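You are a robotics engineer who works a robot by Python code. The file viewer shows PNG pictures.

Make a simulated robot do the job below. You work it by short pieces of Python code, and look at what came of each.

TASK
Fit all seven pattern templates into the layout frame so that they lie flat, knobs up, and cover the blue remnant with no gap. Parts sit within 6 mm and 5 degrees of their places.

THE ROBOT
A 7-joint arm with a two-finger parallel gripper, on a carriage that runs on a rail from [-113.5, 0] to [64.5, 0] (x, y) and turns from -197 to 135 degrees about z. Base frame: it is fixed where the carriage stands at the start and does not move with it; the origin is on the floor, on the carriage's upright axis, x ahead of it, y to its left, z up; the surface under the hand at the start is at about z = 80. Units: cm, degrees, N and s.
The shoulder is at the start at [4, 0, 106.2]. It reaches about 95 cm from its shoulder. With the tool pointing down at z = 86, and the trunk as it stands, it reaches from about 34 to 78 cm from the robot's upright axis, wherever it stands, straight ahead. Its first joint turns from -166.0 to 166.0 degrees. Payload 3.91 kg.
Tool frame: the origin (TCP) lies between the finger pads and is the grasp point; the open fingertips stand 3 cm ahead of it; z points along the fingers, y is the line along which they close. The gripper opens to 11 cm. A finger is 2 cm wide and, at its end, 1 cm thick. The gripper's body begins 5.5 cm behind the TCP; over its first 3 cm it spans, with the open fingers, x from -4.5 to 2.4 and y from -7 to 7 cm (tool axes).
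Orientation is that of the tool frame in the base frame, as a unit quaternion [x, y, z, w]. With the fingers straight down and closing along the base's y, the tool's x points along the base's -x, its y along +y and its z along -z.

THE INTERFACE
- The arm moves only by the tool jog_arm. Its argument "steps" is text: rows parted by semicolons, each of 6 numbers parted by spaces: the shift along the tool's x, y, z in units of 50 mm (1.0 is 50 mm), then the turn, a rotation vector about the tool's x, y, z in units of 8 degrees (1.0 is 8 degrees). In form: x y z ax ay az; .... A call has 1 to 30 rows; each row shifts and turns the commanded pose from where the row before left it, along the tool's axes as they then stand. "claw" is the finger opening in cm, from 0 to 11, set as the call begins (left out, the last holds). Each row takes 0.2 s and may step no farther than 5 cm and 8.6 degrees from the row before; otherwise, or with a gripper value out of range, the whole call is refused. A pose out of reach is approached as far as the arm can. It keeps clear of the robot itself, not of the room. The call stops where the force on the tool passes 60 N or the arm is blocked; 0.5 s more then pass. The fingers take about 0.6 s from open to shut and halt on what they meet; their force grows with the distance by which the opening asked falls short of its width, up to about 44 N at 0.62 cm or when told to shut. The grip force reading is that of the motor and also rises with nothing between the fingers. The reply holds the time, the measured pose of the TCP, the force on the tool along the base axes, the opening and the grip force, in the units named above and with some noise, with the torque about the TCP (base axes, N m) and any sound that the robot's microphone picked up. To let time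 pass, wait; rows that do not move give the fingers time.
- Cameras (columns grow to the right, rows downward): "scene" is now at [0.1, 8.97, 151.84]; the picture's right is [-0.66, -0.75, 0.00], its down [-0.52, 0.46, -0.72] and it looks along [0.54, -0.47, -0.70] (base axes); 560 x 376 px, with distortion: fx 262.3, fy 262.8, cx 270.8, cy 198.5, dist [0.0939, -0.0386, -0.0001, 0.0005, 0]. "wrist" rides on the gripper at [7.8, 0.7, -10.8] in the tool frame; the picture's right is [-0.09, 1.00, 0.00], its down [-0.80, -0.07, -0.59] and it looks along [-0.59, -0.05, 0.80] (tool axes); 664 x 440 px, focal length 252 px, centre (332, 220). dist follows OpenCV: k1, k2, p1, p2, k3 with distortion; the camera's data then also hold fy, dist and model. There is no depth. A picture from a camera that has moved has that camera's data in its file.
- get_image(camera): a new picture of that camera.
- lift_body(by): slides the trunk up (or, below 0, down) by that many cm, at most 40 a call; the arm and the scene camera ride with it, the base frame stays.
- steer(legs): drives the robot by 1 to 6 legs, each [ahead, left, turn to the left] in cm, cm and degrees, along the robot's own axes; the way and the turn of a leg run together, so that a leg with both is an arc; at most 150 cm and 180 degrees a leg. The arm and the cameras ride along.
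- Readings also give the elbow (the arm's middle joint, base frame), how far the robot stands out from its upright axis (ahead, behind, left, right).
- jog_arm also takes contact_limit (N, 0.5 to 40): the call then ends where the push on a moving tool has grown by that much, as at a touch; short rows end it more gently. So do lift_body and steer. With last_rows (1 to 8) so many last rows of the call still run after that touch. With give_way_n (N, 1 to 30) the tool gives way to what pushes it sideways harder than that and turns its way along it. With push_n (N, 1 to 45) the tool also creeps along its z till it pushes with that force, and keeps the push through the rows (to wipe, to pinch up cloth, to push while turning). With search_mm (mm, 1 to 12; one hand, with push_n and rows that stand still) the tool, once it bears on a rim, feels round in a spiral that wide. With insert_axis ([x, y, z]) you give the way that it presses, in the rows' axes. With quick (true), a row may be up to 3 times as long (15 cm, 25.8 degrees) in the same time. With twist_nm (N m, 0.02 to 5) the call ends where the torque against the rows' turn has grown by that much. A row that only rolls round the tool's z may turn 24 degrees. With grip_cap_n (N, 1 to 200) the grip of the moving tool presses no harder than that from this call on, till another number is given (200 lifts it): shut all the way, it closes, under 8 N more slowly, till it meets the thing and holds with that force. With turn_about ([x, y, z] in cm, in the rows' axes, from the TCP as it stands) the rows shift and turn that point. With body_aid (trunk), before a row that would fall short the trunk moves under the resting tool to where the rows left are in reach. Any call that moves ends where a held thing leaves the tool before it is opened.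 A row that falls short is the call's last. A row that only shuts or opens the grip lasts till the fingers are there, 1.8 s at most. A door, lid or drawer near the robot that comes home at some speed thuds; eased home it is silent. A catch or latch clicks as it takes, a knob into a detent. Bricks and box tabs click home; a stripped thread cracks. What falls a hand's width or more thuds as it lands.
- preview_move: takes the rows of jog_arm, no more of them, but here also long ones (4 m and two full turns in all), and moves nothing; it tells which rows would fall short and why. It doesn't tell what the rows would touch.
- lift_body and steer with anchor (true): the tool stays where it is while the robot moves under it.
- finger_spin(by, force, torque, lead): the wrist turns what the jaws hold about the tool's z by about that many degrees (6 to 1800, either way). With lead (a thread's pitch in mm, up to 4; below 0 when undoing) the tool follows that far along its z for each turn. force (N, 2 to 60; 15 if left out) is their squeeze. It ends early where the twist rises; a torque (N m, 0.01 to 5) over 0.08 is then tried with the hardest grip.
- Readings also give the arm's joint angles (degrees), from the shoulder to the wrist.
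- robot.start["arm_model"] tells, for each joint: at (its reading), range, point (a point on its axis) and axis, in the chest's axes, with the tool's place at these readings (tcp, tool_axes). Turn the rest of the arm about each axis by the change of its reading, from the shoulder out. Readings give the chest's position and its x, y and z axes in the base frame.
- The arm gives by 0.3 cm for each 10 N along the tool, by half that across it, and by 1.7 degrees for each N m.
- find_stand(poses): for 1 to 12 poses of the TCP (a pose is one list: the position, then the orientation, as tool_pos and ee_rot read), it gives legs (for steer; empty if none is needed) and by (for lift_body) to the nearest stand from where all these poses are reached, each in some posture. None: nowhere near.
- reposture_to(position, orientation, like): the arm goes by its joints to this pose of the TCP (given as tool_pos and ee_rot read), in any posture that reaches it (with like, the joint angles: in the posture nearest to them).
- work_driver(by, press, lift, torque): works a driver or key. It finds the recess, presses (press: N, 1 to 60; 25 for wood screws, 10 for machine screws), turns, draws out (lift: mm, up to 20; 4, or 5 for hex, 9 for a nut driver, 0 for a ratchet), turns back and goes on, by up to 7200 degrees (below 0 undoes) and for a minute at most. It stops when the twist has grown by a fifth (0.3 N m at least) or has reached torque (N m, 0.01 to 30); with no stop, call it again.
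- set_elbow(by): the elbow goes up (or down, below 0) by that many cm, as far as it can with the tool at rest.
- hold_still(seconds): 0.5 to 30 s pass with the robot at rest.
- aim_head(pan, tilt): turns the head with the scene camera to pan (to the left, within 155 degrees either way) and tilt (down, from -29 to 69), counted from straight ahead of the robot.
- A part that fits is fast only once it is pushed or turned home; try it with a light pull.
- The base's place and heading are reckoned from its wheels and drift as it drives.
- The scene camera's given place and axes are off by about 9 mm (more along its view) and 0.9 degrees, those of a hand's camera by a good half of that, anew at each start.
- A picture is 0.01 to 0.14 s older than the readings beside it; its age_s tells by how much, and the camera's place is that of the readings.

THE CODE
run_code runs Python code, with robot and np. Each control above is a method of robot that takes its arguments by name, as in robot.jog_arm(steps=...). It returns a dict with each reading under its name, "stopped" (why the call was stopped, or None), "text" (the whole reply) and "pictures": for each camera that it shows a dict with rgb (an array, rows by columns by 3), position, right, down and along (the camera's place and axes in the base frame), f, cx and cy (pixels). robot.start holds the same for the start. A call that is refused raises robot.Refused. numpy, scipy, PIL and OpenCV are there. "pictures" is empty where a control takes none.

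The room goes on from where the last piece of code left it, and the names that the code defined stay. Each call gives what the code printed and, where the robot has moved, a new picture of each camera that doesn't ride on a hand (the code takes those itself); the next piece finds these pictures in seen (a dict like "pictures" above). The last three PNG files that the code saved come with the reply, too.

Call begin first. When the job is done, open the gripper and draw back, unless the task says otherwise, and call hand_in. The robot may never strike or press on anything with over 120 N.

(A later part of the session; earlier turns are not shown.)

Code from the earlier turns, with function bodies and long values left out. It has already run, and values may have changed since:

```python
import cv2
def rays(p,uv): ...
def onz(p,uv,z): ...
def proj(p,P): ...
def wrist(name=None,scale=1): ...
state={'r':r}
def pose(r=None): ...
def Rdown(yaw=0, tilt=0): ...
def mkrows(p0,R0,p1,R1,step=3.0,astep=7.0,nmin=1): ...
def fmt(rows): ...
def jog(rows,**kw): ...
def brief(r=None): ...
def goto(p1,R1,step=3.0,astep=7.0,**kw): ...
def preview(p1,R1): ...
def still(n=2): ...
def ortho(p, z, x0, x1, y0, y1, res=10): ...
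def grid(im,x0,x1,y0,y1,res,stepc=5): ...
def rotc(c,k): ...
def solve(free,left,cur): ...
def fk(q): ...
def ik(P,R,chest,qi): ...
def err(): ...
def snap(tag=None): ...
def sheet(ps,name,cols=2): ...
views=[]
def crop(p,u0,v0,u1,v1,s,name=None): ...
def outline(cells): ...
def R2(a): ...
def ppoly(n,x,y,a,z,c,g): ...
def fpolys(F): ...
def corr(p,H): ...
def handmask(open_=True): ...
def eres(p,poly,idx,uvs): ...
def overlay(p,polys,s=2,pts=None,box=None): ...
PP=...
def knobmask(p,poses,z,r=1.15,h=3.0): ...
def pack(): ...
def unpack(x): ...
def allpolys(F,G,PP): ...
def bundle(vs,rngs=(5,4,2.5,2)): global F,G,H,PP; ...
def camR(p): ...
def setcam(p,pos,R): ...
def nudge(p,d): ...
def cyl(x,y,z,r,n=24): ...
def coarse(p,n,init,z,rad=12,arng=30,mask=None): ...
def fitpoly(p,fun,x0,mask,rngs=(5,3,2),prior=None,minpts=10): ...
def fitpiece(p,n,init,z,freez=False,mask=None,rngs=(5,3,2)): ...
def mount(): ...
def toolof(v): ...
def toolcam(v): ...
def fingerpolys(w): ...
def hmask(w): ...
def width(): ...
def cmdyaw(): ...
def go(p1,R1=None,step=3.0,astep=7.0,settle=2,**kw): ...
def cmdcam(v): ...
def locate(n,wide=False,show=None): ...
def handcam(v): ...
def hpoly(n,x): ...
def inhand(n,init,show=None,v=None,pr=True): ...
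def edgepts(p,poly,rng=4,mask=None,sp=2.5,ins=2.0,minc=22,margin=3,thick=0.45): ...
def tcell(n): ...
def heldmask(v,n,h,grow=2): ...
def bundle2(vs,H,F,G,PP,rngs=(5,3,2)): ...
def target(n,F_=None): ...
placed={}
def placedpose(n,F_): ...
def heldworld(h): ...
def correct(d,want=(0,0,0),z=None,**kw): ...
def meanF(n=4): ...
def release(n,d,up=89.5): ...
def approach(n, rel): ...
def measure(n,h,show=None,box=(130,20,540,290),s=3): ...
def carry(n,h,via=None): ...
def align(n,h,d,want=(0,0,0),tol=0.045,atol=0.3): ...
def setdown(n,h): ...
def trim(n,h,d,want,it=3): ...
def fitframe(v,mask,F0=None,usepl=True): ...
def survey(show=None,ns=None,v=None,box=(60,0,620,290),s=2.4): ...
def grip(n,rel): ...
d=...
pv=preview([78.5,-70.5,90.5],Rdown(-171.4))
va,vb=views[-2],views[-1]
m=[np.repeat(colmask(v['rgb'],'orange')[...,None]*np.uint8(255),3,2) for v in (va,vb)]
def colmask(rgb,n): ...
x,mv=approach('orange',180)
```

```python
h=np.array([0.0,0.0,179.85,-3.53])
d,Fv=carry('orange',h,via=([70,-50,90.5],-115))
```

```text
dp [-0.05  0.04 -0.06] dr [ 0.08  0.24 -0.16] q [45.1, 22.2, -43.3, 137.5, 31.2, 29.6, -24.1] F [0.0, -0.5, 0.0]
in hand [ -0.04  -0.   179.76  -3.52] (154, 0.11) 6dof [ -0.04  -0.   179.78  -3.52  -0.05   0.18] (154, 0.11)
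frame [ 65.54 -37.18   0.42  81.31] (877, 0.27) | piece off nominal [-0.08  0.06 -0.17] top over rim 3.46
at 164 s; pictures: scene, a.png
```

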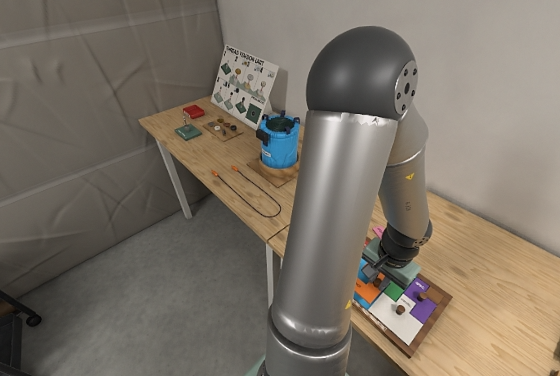

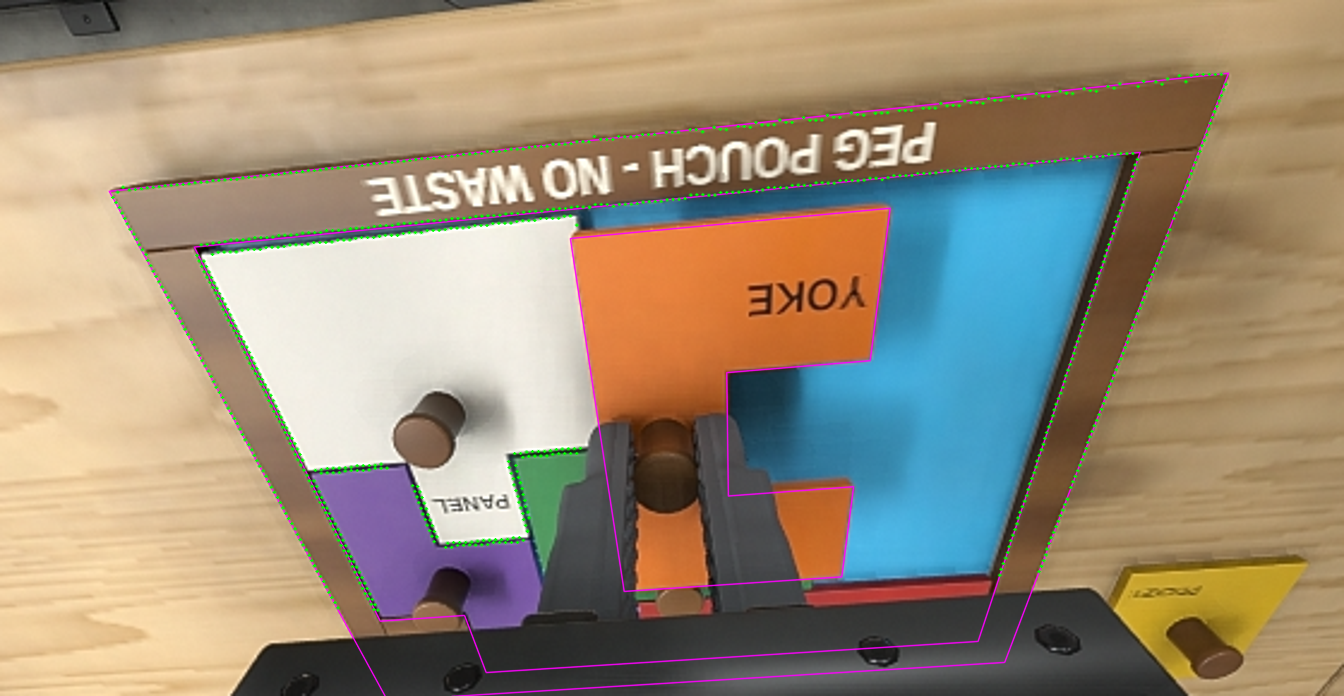

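```python
h=np.array([-0.03,0.0,179.78,-3.52])
d,ok=align('orange',h,d,(-0.01,0.0,0),tol=0.055)
if ok: d=setdown('orange',h)
```

```text
in hand [ -0.04  -0.01 179.72  -3.5 ] (155, 0.15) 6dof [ -0.05  -0.01 179.71  -3.47  -0.29   0.14] (155, 0.13)
frame [ 65.54 -37.22   0.57  81.35] (869, 0.27) | piece off nominal [ 0.    0.07 -0.22] top over rim 1.37
in hand [ -0.05  -0.01 179.71  -3.49] (155, 0.14) 6dof [ -0.05  -0.01 179.72  -3.49  -0.09   0.16] (155, 0.12)
frame [ 65.55 -37.21   0.3   81.32] (899, 0.3) | piece off nominal [-0.05 -0.01  0.27] top over rim 0.83
STOPPED: stopped in row 10: the force on the tool changed by as much as was asked; the commanded pose now lies on the row's line, as far along as the tool got | time_s: 169.1
F [-0.14  0.12  0.15] M [-0.03, -0.02, 0.01] z 84.8
in hand [ -0.04  -0.   179.7   -3.51] (154, 0.15) 6dof [ -0.04  -0.   179.74  -3.53   0.22   0.26] (154, 0.14)
frame [ 65.56 -37.14   0.33  81.33] (892, 0.32) | piece off nominal [-0.01 -0.05  0.24] top over rim -0.05
at 170 s; pictures: scene, a.png, b.png
```

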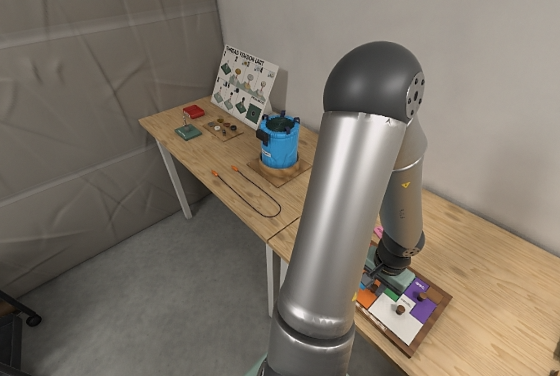

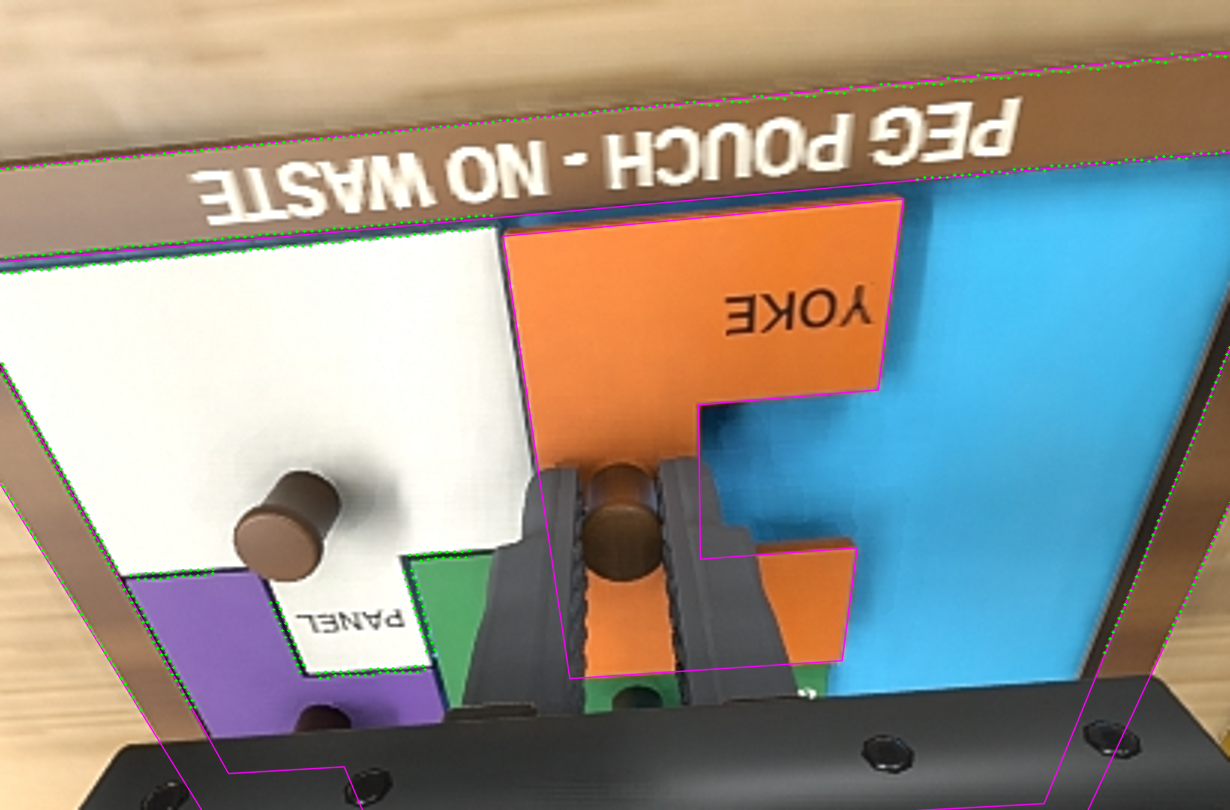

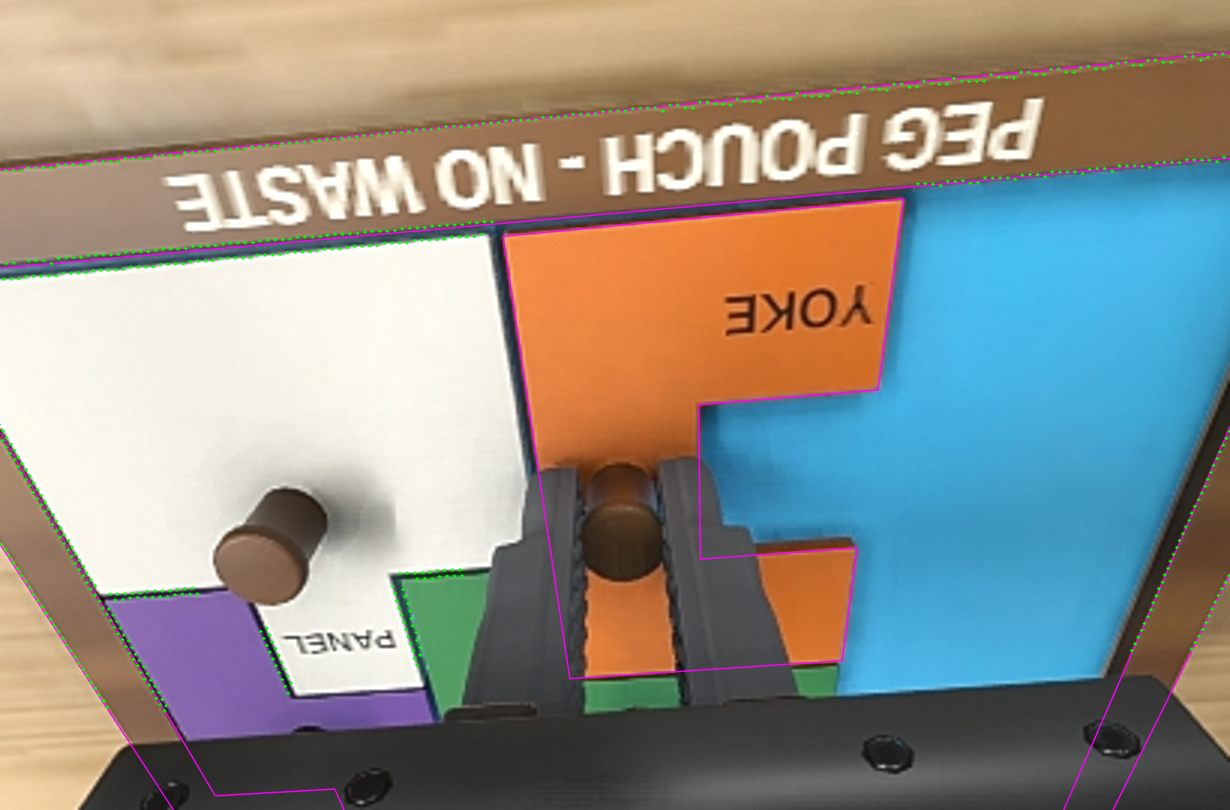

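```python
release('orange',d,91); res=survey('c.png'); placed['orange']=list(res['orange'])
pv=preview([72.3,-52.1,90.5],Rdown(66.9)); print(pv)
if 'every row' in pv:
    x,mv=approach('pink',-90)
    if mv<0.4: h=grip('pink',-90)
```

```text
frame [ 65.58 -37.11   0.34  81.37] (569, 0.29)
  purple off [-0.    0.    0.31] (60, 0.15)
  white off [-0.08 -0.01  0.16] (173, 0.22)
  green off [-0.06 -0.03 -0.23] (42, 0.21)
  red off [-0.08 -0.04 -0.25] (32, 0.14)
  orange off [-0.03 -0.02  0.12] (164, 0.12)
every row is in reach
  dp [-0.03  0.02  0.05] dr [ 0.16 -0.03  0.03] q [76.8, 36.3, -3.0, 100.0, 2.7, 44.0, -148.0] F [0.0, -0.3, -0.5]
pink at [ 72.36 -52.09 -23.14  80.3 ] (147, 0.14) shift [ 0.06 -0.01 -0.02]
pink at [ 72.43 -51.98 -23.09  80.24] (145, 0.14) shift [0.07 0.11 0.06]
pink at [ 72.34 -52.02 -23.1   80.33] (150, 0.13) shift [-0.09 -0.03 -0.02]
t 184.9 pos [ 72.1  -52.24  83.9 ] rpy [ 0.03 -0.16 66.9 ] F [-0.2, 0.2, -0.4] w 1.54 43.6 q [77.4, 43.1, -2.2, 100.5, 2.8, 36.6, -148.0] stop None
in hand [  0.     0.02 -89.69  -3.55] (173, 0.13) 6dof [  0.01   0.02 -89.67  -3.55   0.08  -0.06] (173, 0.13)
t 186.4 pos [ 72.25 -52.04  90.03] rpy [ 0.03 -0.16 66.9 ] F [-0.4, -0.9, -0.2] w 1.54 43.3 q [77.4, 36.8, -2.2, 100.1, 2.1, 43.3, -147.4] stop None
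in hand [  0.05   0.04 -89.64  -3.59] (163, 0.22) 6dof [  0.04   0.04 -89.64  -3.59  -0.13   0.35] (162, 0.21)
at 186 s; pictures: scene, c.png, a.png, b.png
```

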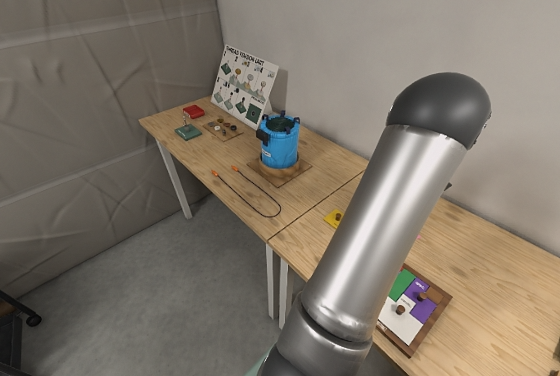

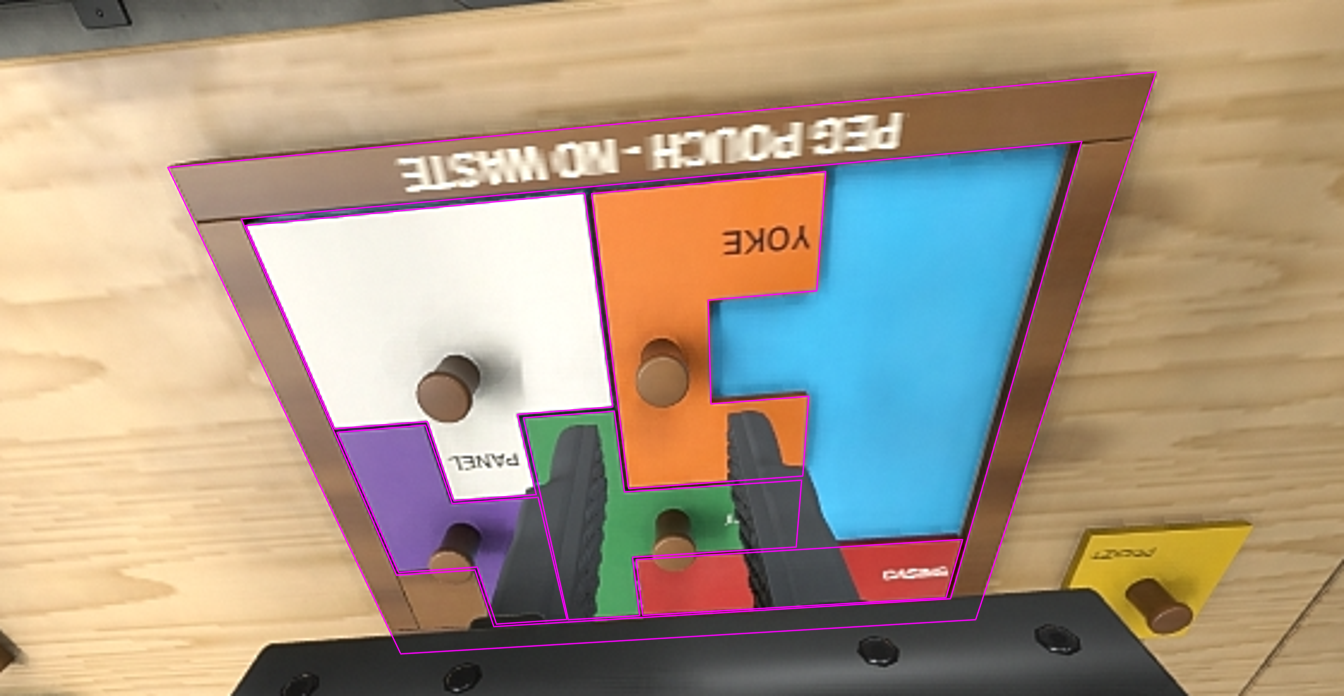

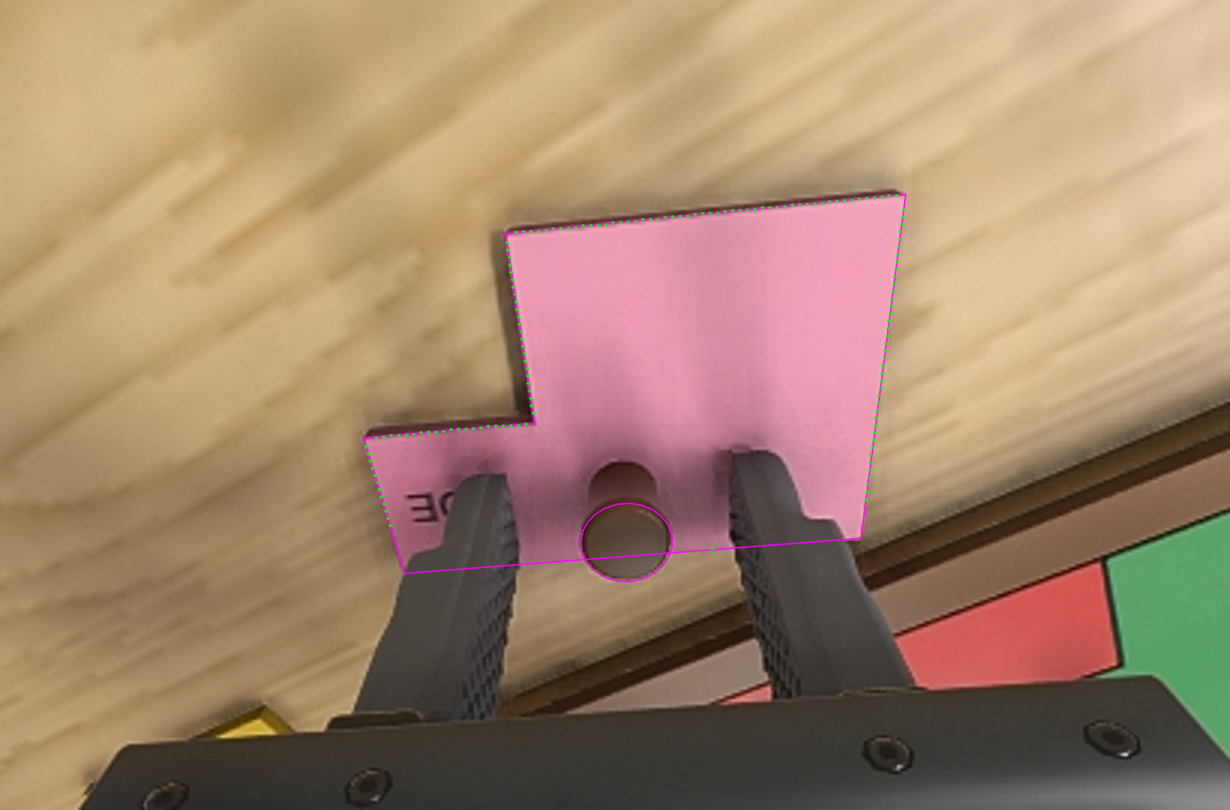

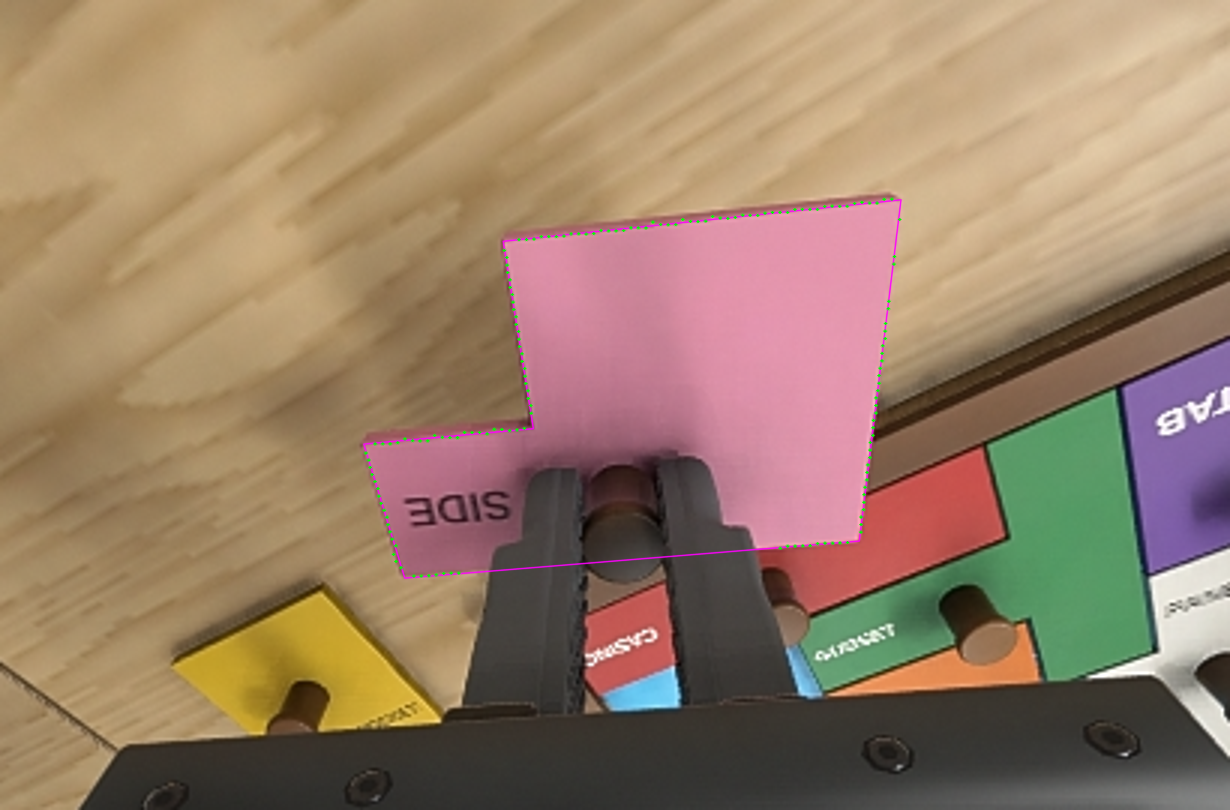

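```python
placed['white']=[-0.06,-0.01,0.2]; placed['red']=[-0.02,-0.02,-0.2]; placed['green']=[-0.02,-0.02,0.05]; placed['orange']=[-0.02,-0.02,0.15]
d,Fv=carry('pink',h,via=([72.3,-48,90.5],-45))
d,ok=align('pink',h,d,(0.0,-0.01,0),tol=0.05)
if ok: d=setdown('pink',h)
```

```text
dp [ 0.   -0.07  0.09] dr [ 0.    0.16 -0.26] q [33.5, 24.3, -43.7, 134.9, 32.9, 31.3, -13.2] F [-0.3, 0.1, -0.5]
in hand [ -0.02  -0.01 -89.76  -3.51] (174, 0.13) 6dof [ -0.02  -0.01 -89.73  -3.52   0.13   0.01] (175, 0.14)
frame [ 65.56 -37.1    0.3   81.25] (987, 0.28) | piece off nominal [-0.1  -0.03 -0.05] top over rim 3.50
in hand [ -0.01  -0.01 -89.74  -3.52] (175, 0.13) 6dof [ -0.01  -0.01 -89.72  -3.52   0.14  -0.06] (175, 0.14)
frame [ 65.59 -37.14   0.32  81.31] (955, 0.28) | piece off nominal [-0.03  0.03 -0.02] top over rim 1.34
in hand [ -0.01  -0.01 -89.74  -3.52] (175, 0.13) 6dof [ -0.01  -0.01 -89.73  -3.52   0.05  -0.1 ] (175, 0.13)
frame [ 65.61 -37.19   0.33  81.27] (949, 0.28) | piece off nominal [-0.02  0.04 -0.01] top over rim 0.84
in hand [ -0.01  -0.01 -89.72  -3.51] (175, 0.12) 6dof [ -0.01  -0.01 -89.68  -3.51   0.2    0.02] (175, 0.13)
frame [ 65.56 -37.16   0.34  81.28] (945, 0.29) | piece off nominal [ 0.05 -0.03 -0.02] top over rim 0.83
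STOPPED: stopped in row 9: the force on the tool changed by as much as was asked; the commanded pose now lies on the row's line, as far along as the tool got | time_s: 201.0
F [ 0.06  0.22 -0.01] M [-0.02, 0.01, 0.0] z 84.83
in hand [ -0.01  -0.01 -89.75  -3.52] (175, 0.13) 6dof [ -0.01  -0.01 -89.72  -3.52   0.13   0.11] (175, 0.12)
frame [ 65.46 -37.19   0.36  81.31] (884, 0.28) | piece off nominal [ 0.05 -0.06 -0.04] top over rim -0.03
at 202 s; pictures: scene, a.png, b.png
```

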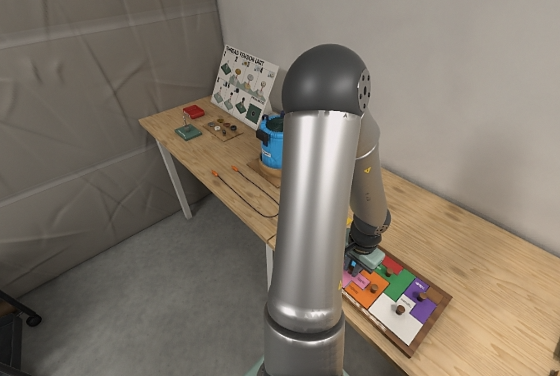

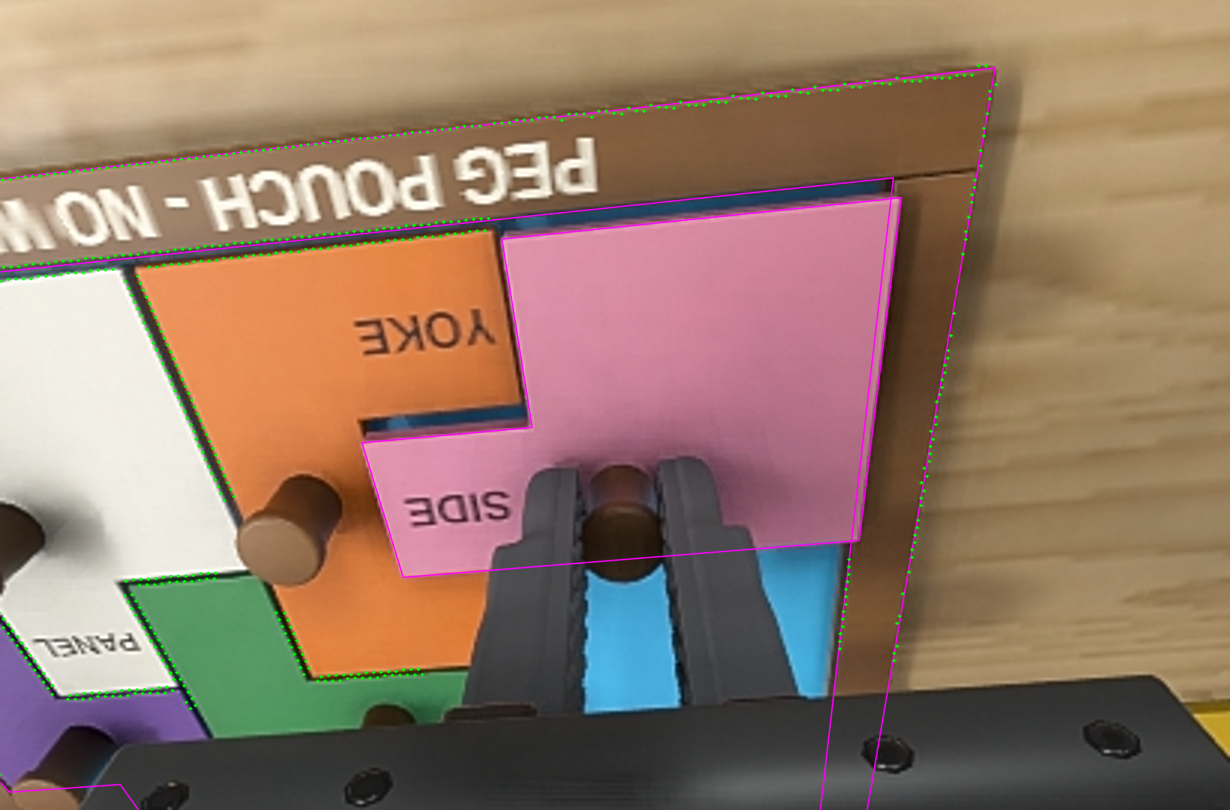

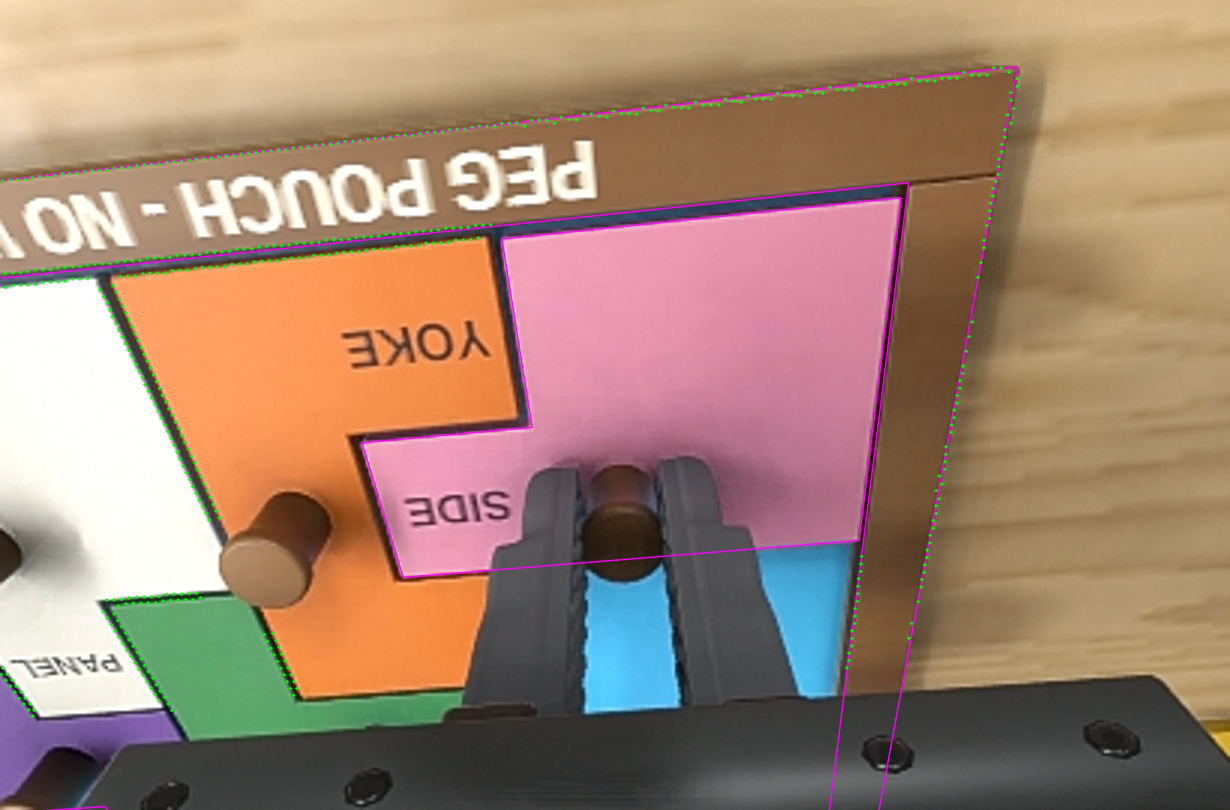

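```python
d=trim('pink',h,d,(0.02,0.04,0),it=2)
if abs(state['over'])<0.12:
    release('pink',d,91); res=survey('c.png'); placed['pink']=list(res['pink'])
    x,mv=approach('yellow',90)
    if mv<0.4: h=grip('yellow',90)
```

```text
F [-0.33 -0.22 -0.42]
in hand [ -0.01  -0.   -89.75  -3.51] (175, 0.15) 6dof [ -0.01  -0.01 -89.72  -3.51   0.11   0.14] (175, 0.14)
frame [ 65.51 -37.17   0.39  81.31] (889, 0.28) | piece off nominal [-0.02  0.   -0.03] top over rim -0.03
  F [0.45 0.14 0.15]
in hand [ -0.    -0.   -89.71  -3.52] (175, 0.12) 6dof [ -0.    -0.01 -89.69  -3.52   0.06   0.16] (175, 0.11)
frame [ 65.47 -37.22   0.41  81.31] (884, 0.27) | piece off nominal [ 0.05  0.08 -0.03] top over rim -0.03
frame [ 65.49 -37.24   0.24  81.44] (496, 0.36)
  purple off [-0.02 -0.02  0.27] (79, 0.21)
  white off [-0.08 -0.01  0.42] (173, 0.13)
  green off [-0.02  0.    0.19] (75, 0.16)
  red off [-0.02 -0.01 -0.11] (24, 0.15)
  orange off [-0.02  0.    0.33] (146, 0.14)
  pink off [0.02 0.12 0.14] (140, 0.12)
  dp [ 0.01  0.02 -0.11] dr [-0.08  0.24 -0.27] q [33.2, 43.8, -39.5, 98.8, 34.6, 50.4, 2.5] F [-0.1, 0.1, -0.7]
yellow at [ 87.82 -47.19   0.29  80.4 ] (110, 0.13) shift [ 0.05 -0.09  0.18]
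yellow at [ 87.9  -47.2   -0.04  80.33] (107, 0.12) shift [ 0.08 -0.01 -0.33]
yellow at [ 87.87 -47.21  -0.01  80.45] (105, 0.14) shift [-0.02 -0.01  0.02]
t 216.3 pos [ 87.84 -47.1   83.82] rpy [ -0.16   0.   -89.76] F [-0.4, 0.1, 0.0] w 1.54 43.6 q [35.7, 50.1, -35.7, 99.0, 39.7, 44.3, -1.4] stop None
in hand [ 0.01 -0.01 89.68 -3.47] (106, 0.15) 6dof [ 0.01 -0.01 89.5  -3.47 -0.69 -0.11] (104, 0.14)
t 217.8 pos [ 87.97 -47.28  89.82] rpy [ -0.16   0.   -89.76] F [-0.2, 0.5, -0.6] w 1.54 43.6 q [33.2, 44.5, -39.4, 98.6, 35.2, 50.1, 1.7] stop None
in hand [ 0.03  0.01 89.76 -3.57] (102, 0.2) 6dof [ 0.04  0.   90.02 -3.55  1.03 -1.02] (102, 0.19)
at 218 s; pictures: scene, c.png, a.png, b.png
```

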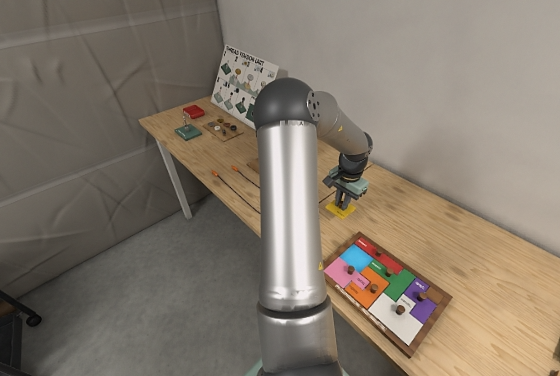

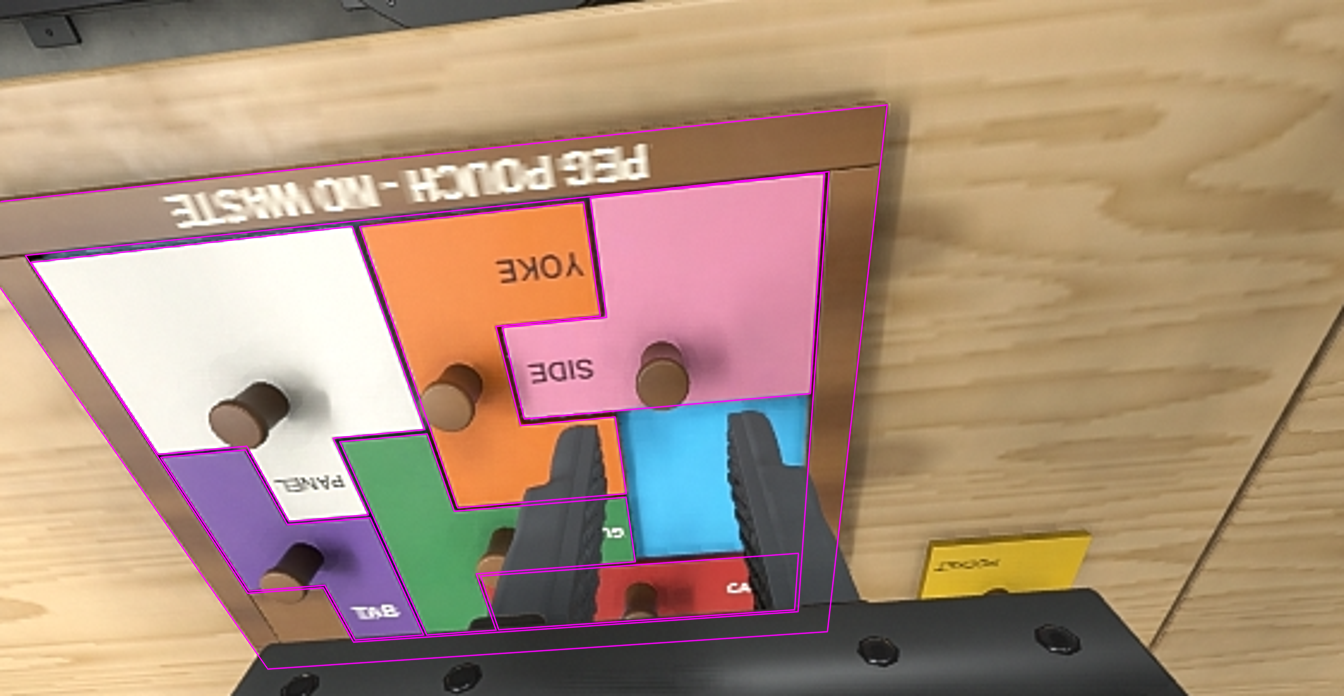

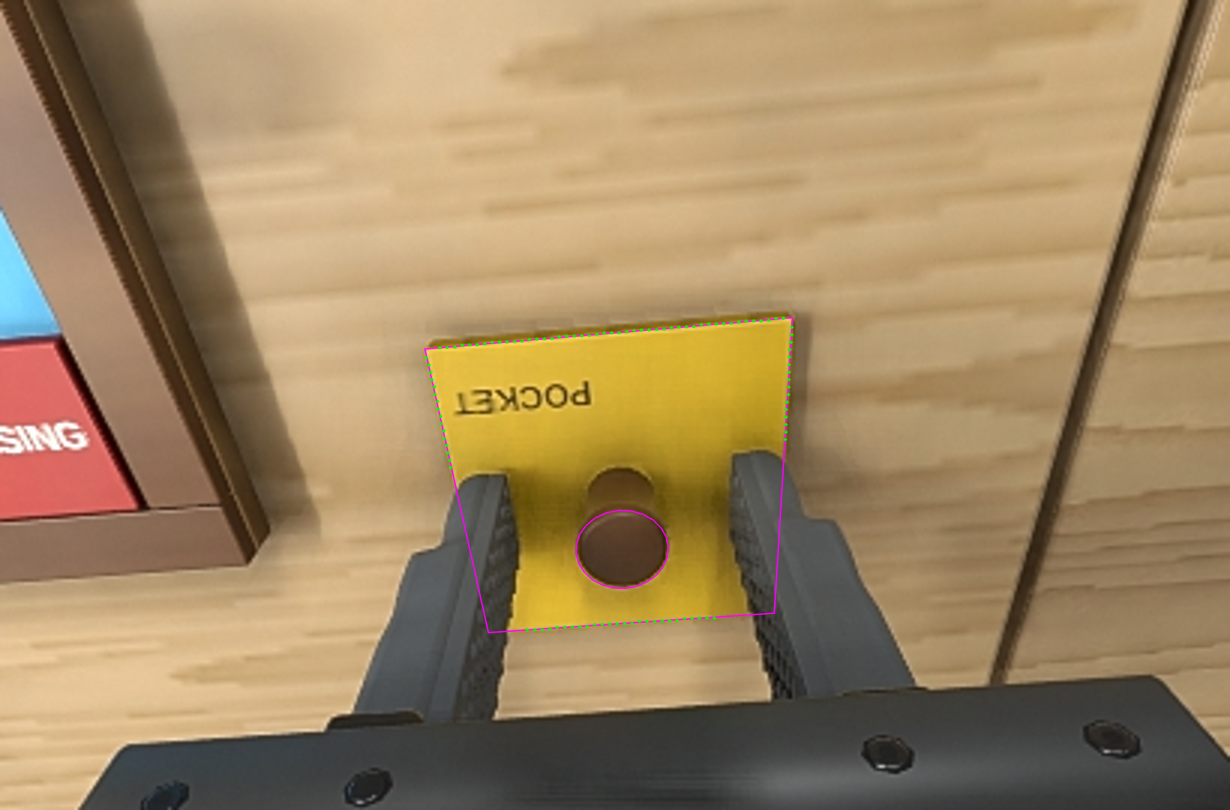

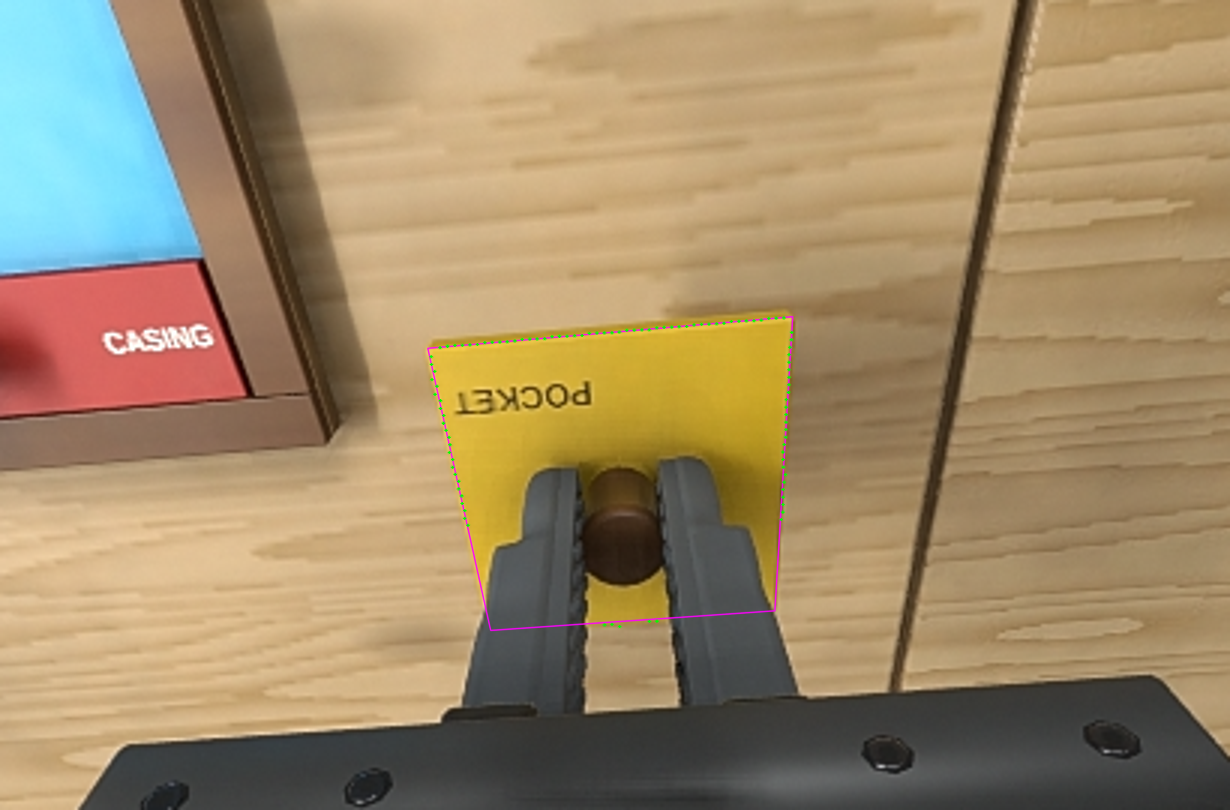

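```python
placed['pink']=[0.03,0.1,0.05]
d,Fv=carry('yellow',h)
d,ok=align('yellow',h,d,(-0.01,0.03,0),tol=0.05)
if ok: d=setdown('yellow',h)
```

```text
dp [-0.   -0.05  0.02] dr [-0.08  0.08 -0.08] q [36.5, 30.5, -42.2, 124.7, 34.3, 36.8, -13.5] F [-0.3, 0.0, -0.3]
in hand [-0.01 -0.   89.75 -3.41] (107, 0.13) 6dof [-0.01 -0.   89.76 -3.41  0.06 -0.08] (106, 0.13)
frame [ 65.45 -37.19   0.41  81.35] (1156, 0.22) | piece off nominal [-0.    0.05 -0.16] top over rim 3.48
in hand [-0.01 -0.   89.77 -3.41] (106, 0.12) 6dof [-0.01 -0.   89.74 -3.41 -0.08 -0.03] (105, 0.13)
frame [ 65.46 -37.12   0.06  81.29] (1049, 0.22) | piece off nominal [-0.01  0.01  0.35] top over rim 1.46
in hand [-0.    0.   89.76 -3.42] (106, 0.13) 6dof [ 0.    0.   89.7  -3.42 -0.29 -0.06] (105, 0.13)
frame [ 65.45 -37.15   0.23  81.33] (1005, 0.23) | piece off nominal [-0.01  0.03 -0.16] top over rim 0.75
STOPPED: stopped in row 9: the force on the tool changed by as much as was asked; the commanded pose now lies on the row's line, as far along as the tool got | time_s: 225.7
F [-0.04 -0.17  0.28] M [0.01, -0.02, 0.02] z 84.66
in hand [ 0.   -0.01 89.72 -3.41] (106, 0.13) 6dof [ 0.   -0.   89.66 -3.41 -0.25  0.07] (105, 0.13)
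frame [ 65.5  -37.12   0.2   81.22] (986, 0.23) | piece off nominal [ 0.03  0.03 -0.14] top over rim -0.03
at 227 s; pictures: scene, a.png, b.png
```

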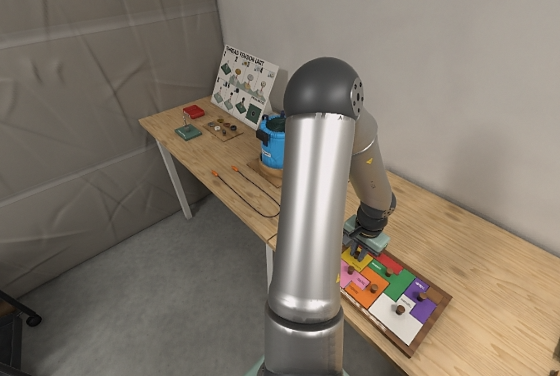

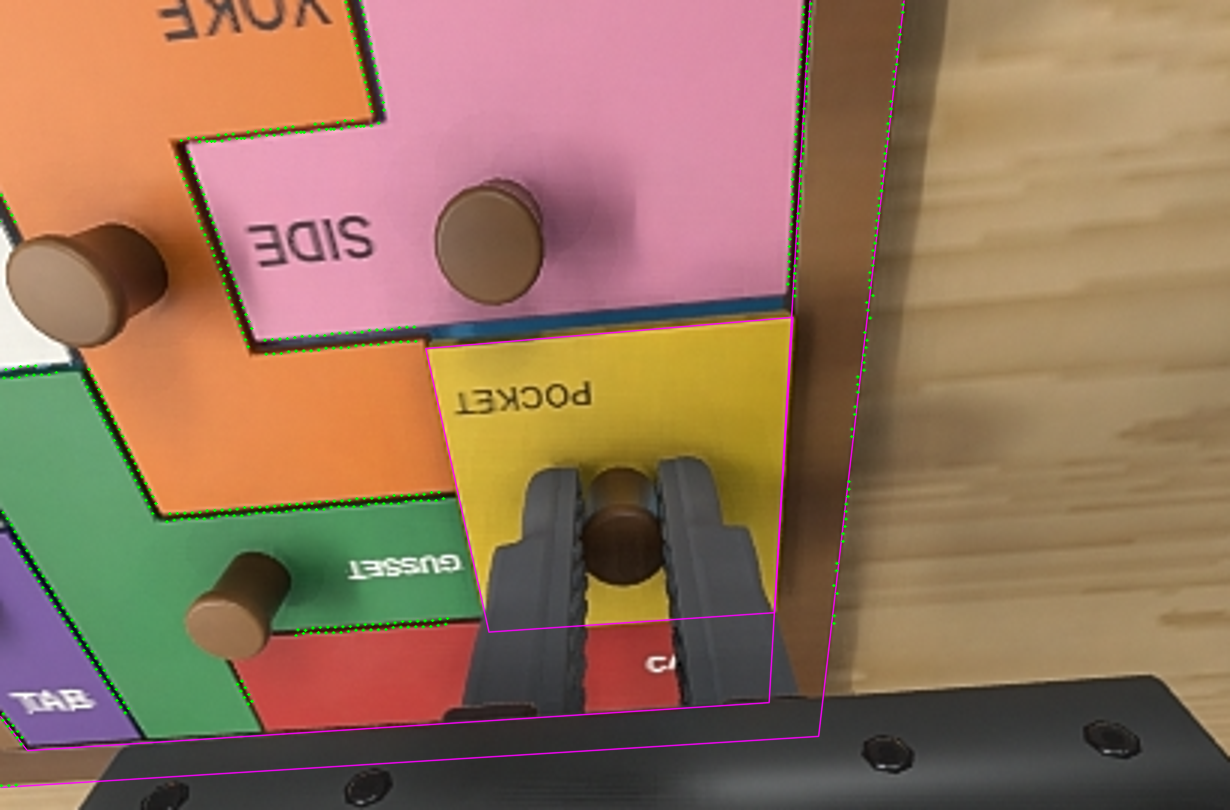

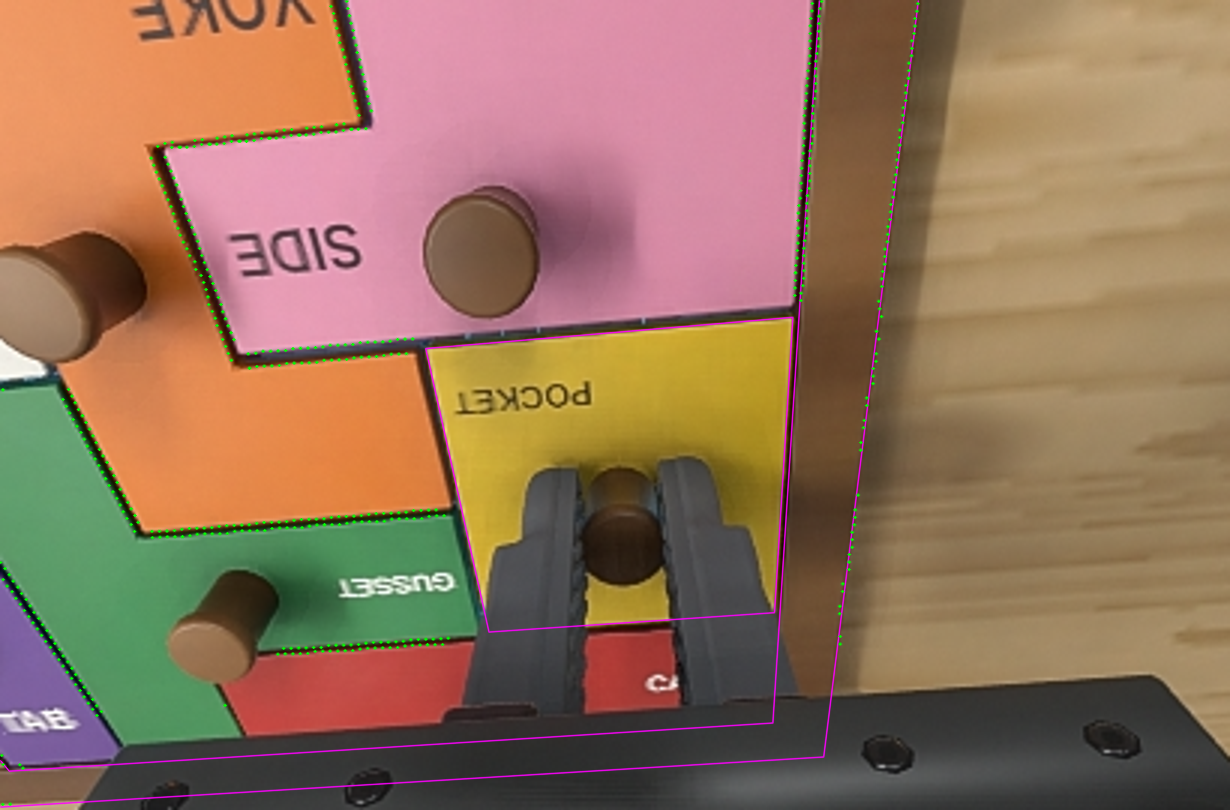

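```python
release('yellow',d,92)
go([66,-38,99],Rdown(-90,10),settle=3,claw=11); err()
res=survey(); v=views[-1]
crop(v,130,0,530,260,3.3,'a.png')
go([50,-38,95],Rdown(0,0),settle=3); err()
res2=survey(); v=views[-1]
crop(v,170,60,510,270,3.8,'b.png')
go([60,-46,112],Rdown(-30,0),settle=3); err()
state['r']=robot.hold_still(seconds=3)
v=snap('end'); crop(v,0,0,664,300,2,'c.png')
```

```text
dp [-0.19 -0.17  0.06] dr [-0.02 -0.09  0.07] q [41.0, 22.0, -51.4, 119.5, 19.8, 58.4, -13.9] F [0.3, -0.1, -0.1]
frame [ 65.5  -37.03  -0.03  81.27] (515, 0.22)
  purple off [-0.02  0.08  0.19] (88, 0.28)
  white off [-0.05 -0.05  0.35] (150, 0.11)
  green off [ 0.01 -0.01  0.03] (117, 0.25)
  red off [-0.   -0.03 -0.33] (73, 0.17)
  orange off [ 0.   -0.04  0.29] (153, 0.14)
  pink off [0.02 0.08 0.07] (134, 0.09)
  yellow off [ 0.03  0.05 -0.13] (82, 0.09)
  dp [-0.13 -0.12  0.08] dr [0.   0.23 0.23] q [80.0, 19.1, -31.3, 125.0, 15.1, 39.5, -121.8] F [0.0, -1.3, -0.6]
frame [ 65.58 -37.12  -0.08  81.35] (227, 0.2)
  purple off [-0.01  0.03  0.21] (107, 0.28)
  white off [-0.07 -0.05  0.31] (105, 0.13)
  green off [ 0.02  0.02 -0.02] (71, 0.24)
red not seen
  orange off [ 0.04 -0.03  0.25] (34, 0.17)
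pink not seen
yellow not seen
  dp [-0.06  0.02  0.03] dr [ 0.03  0.11 -0.13] q [61.8, 13.7, -36.2, 100.5, 8.4, 68.7, -70.0] F [-1.0, 0.1, 0.1]
at 240 s; pictures: scene, a.png, b.png, c.png
```

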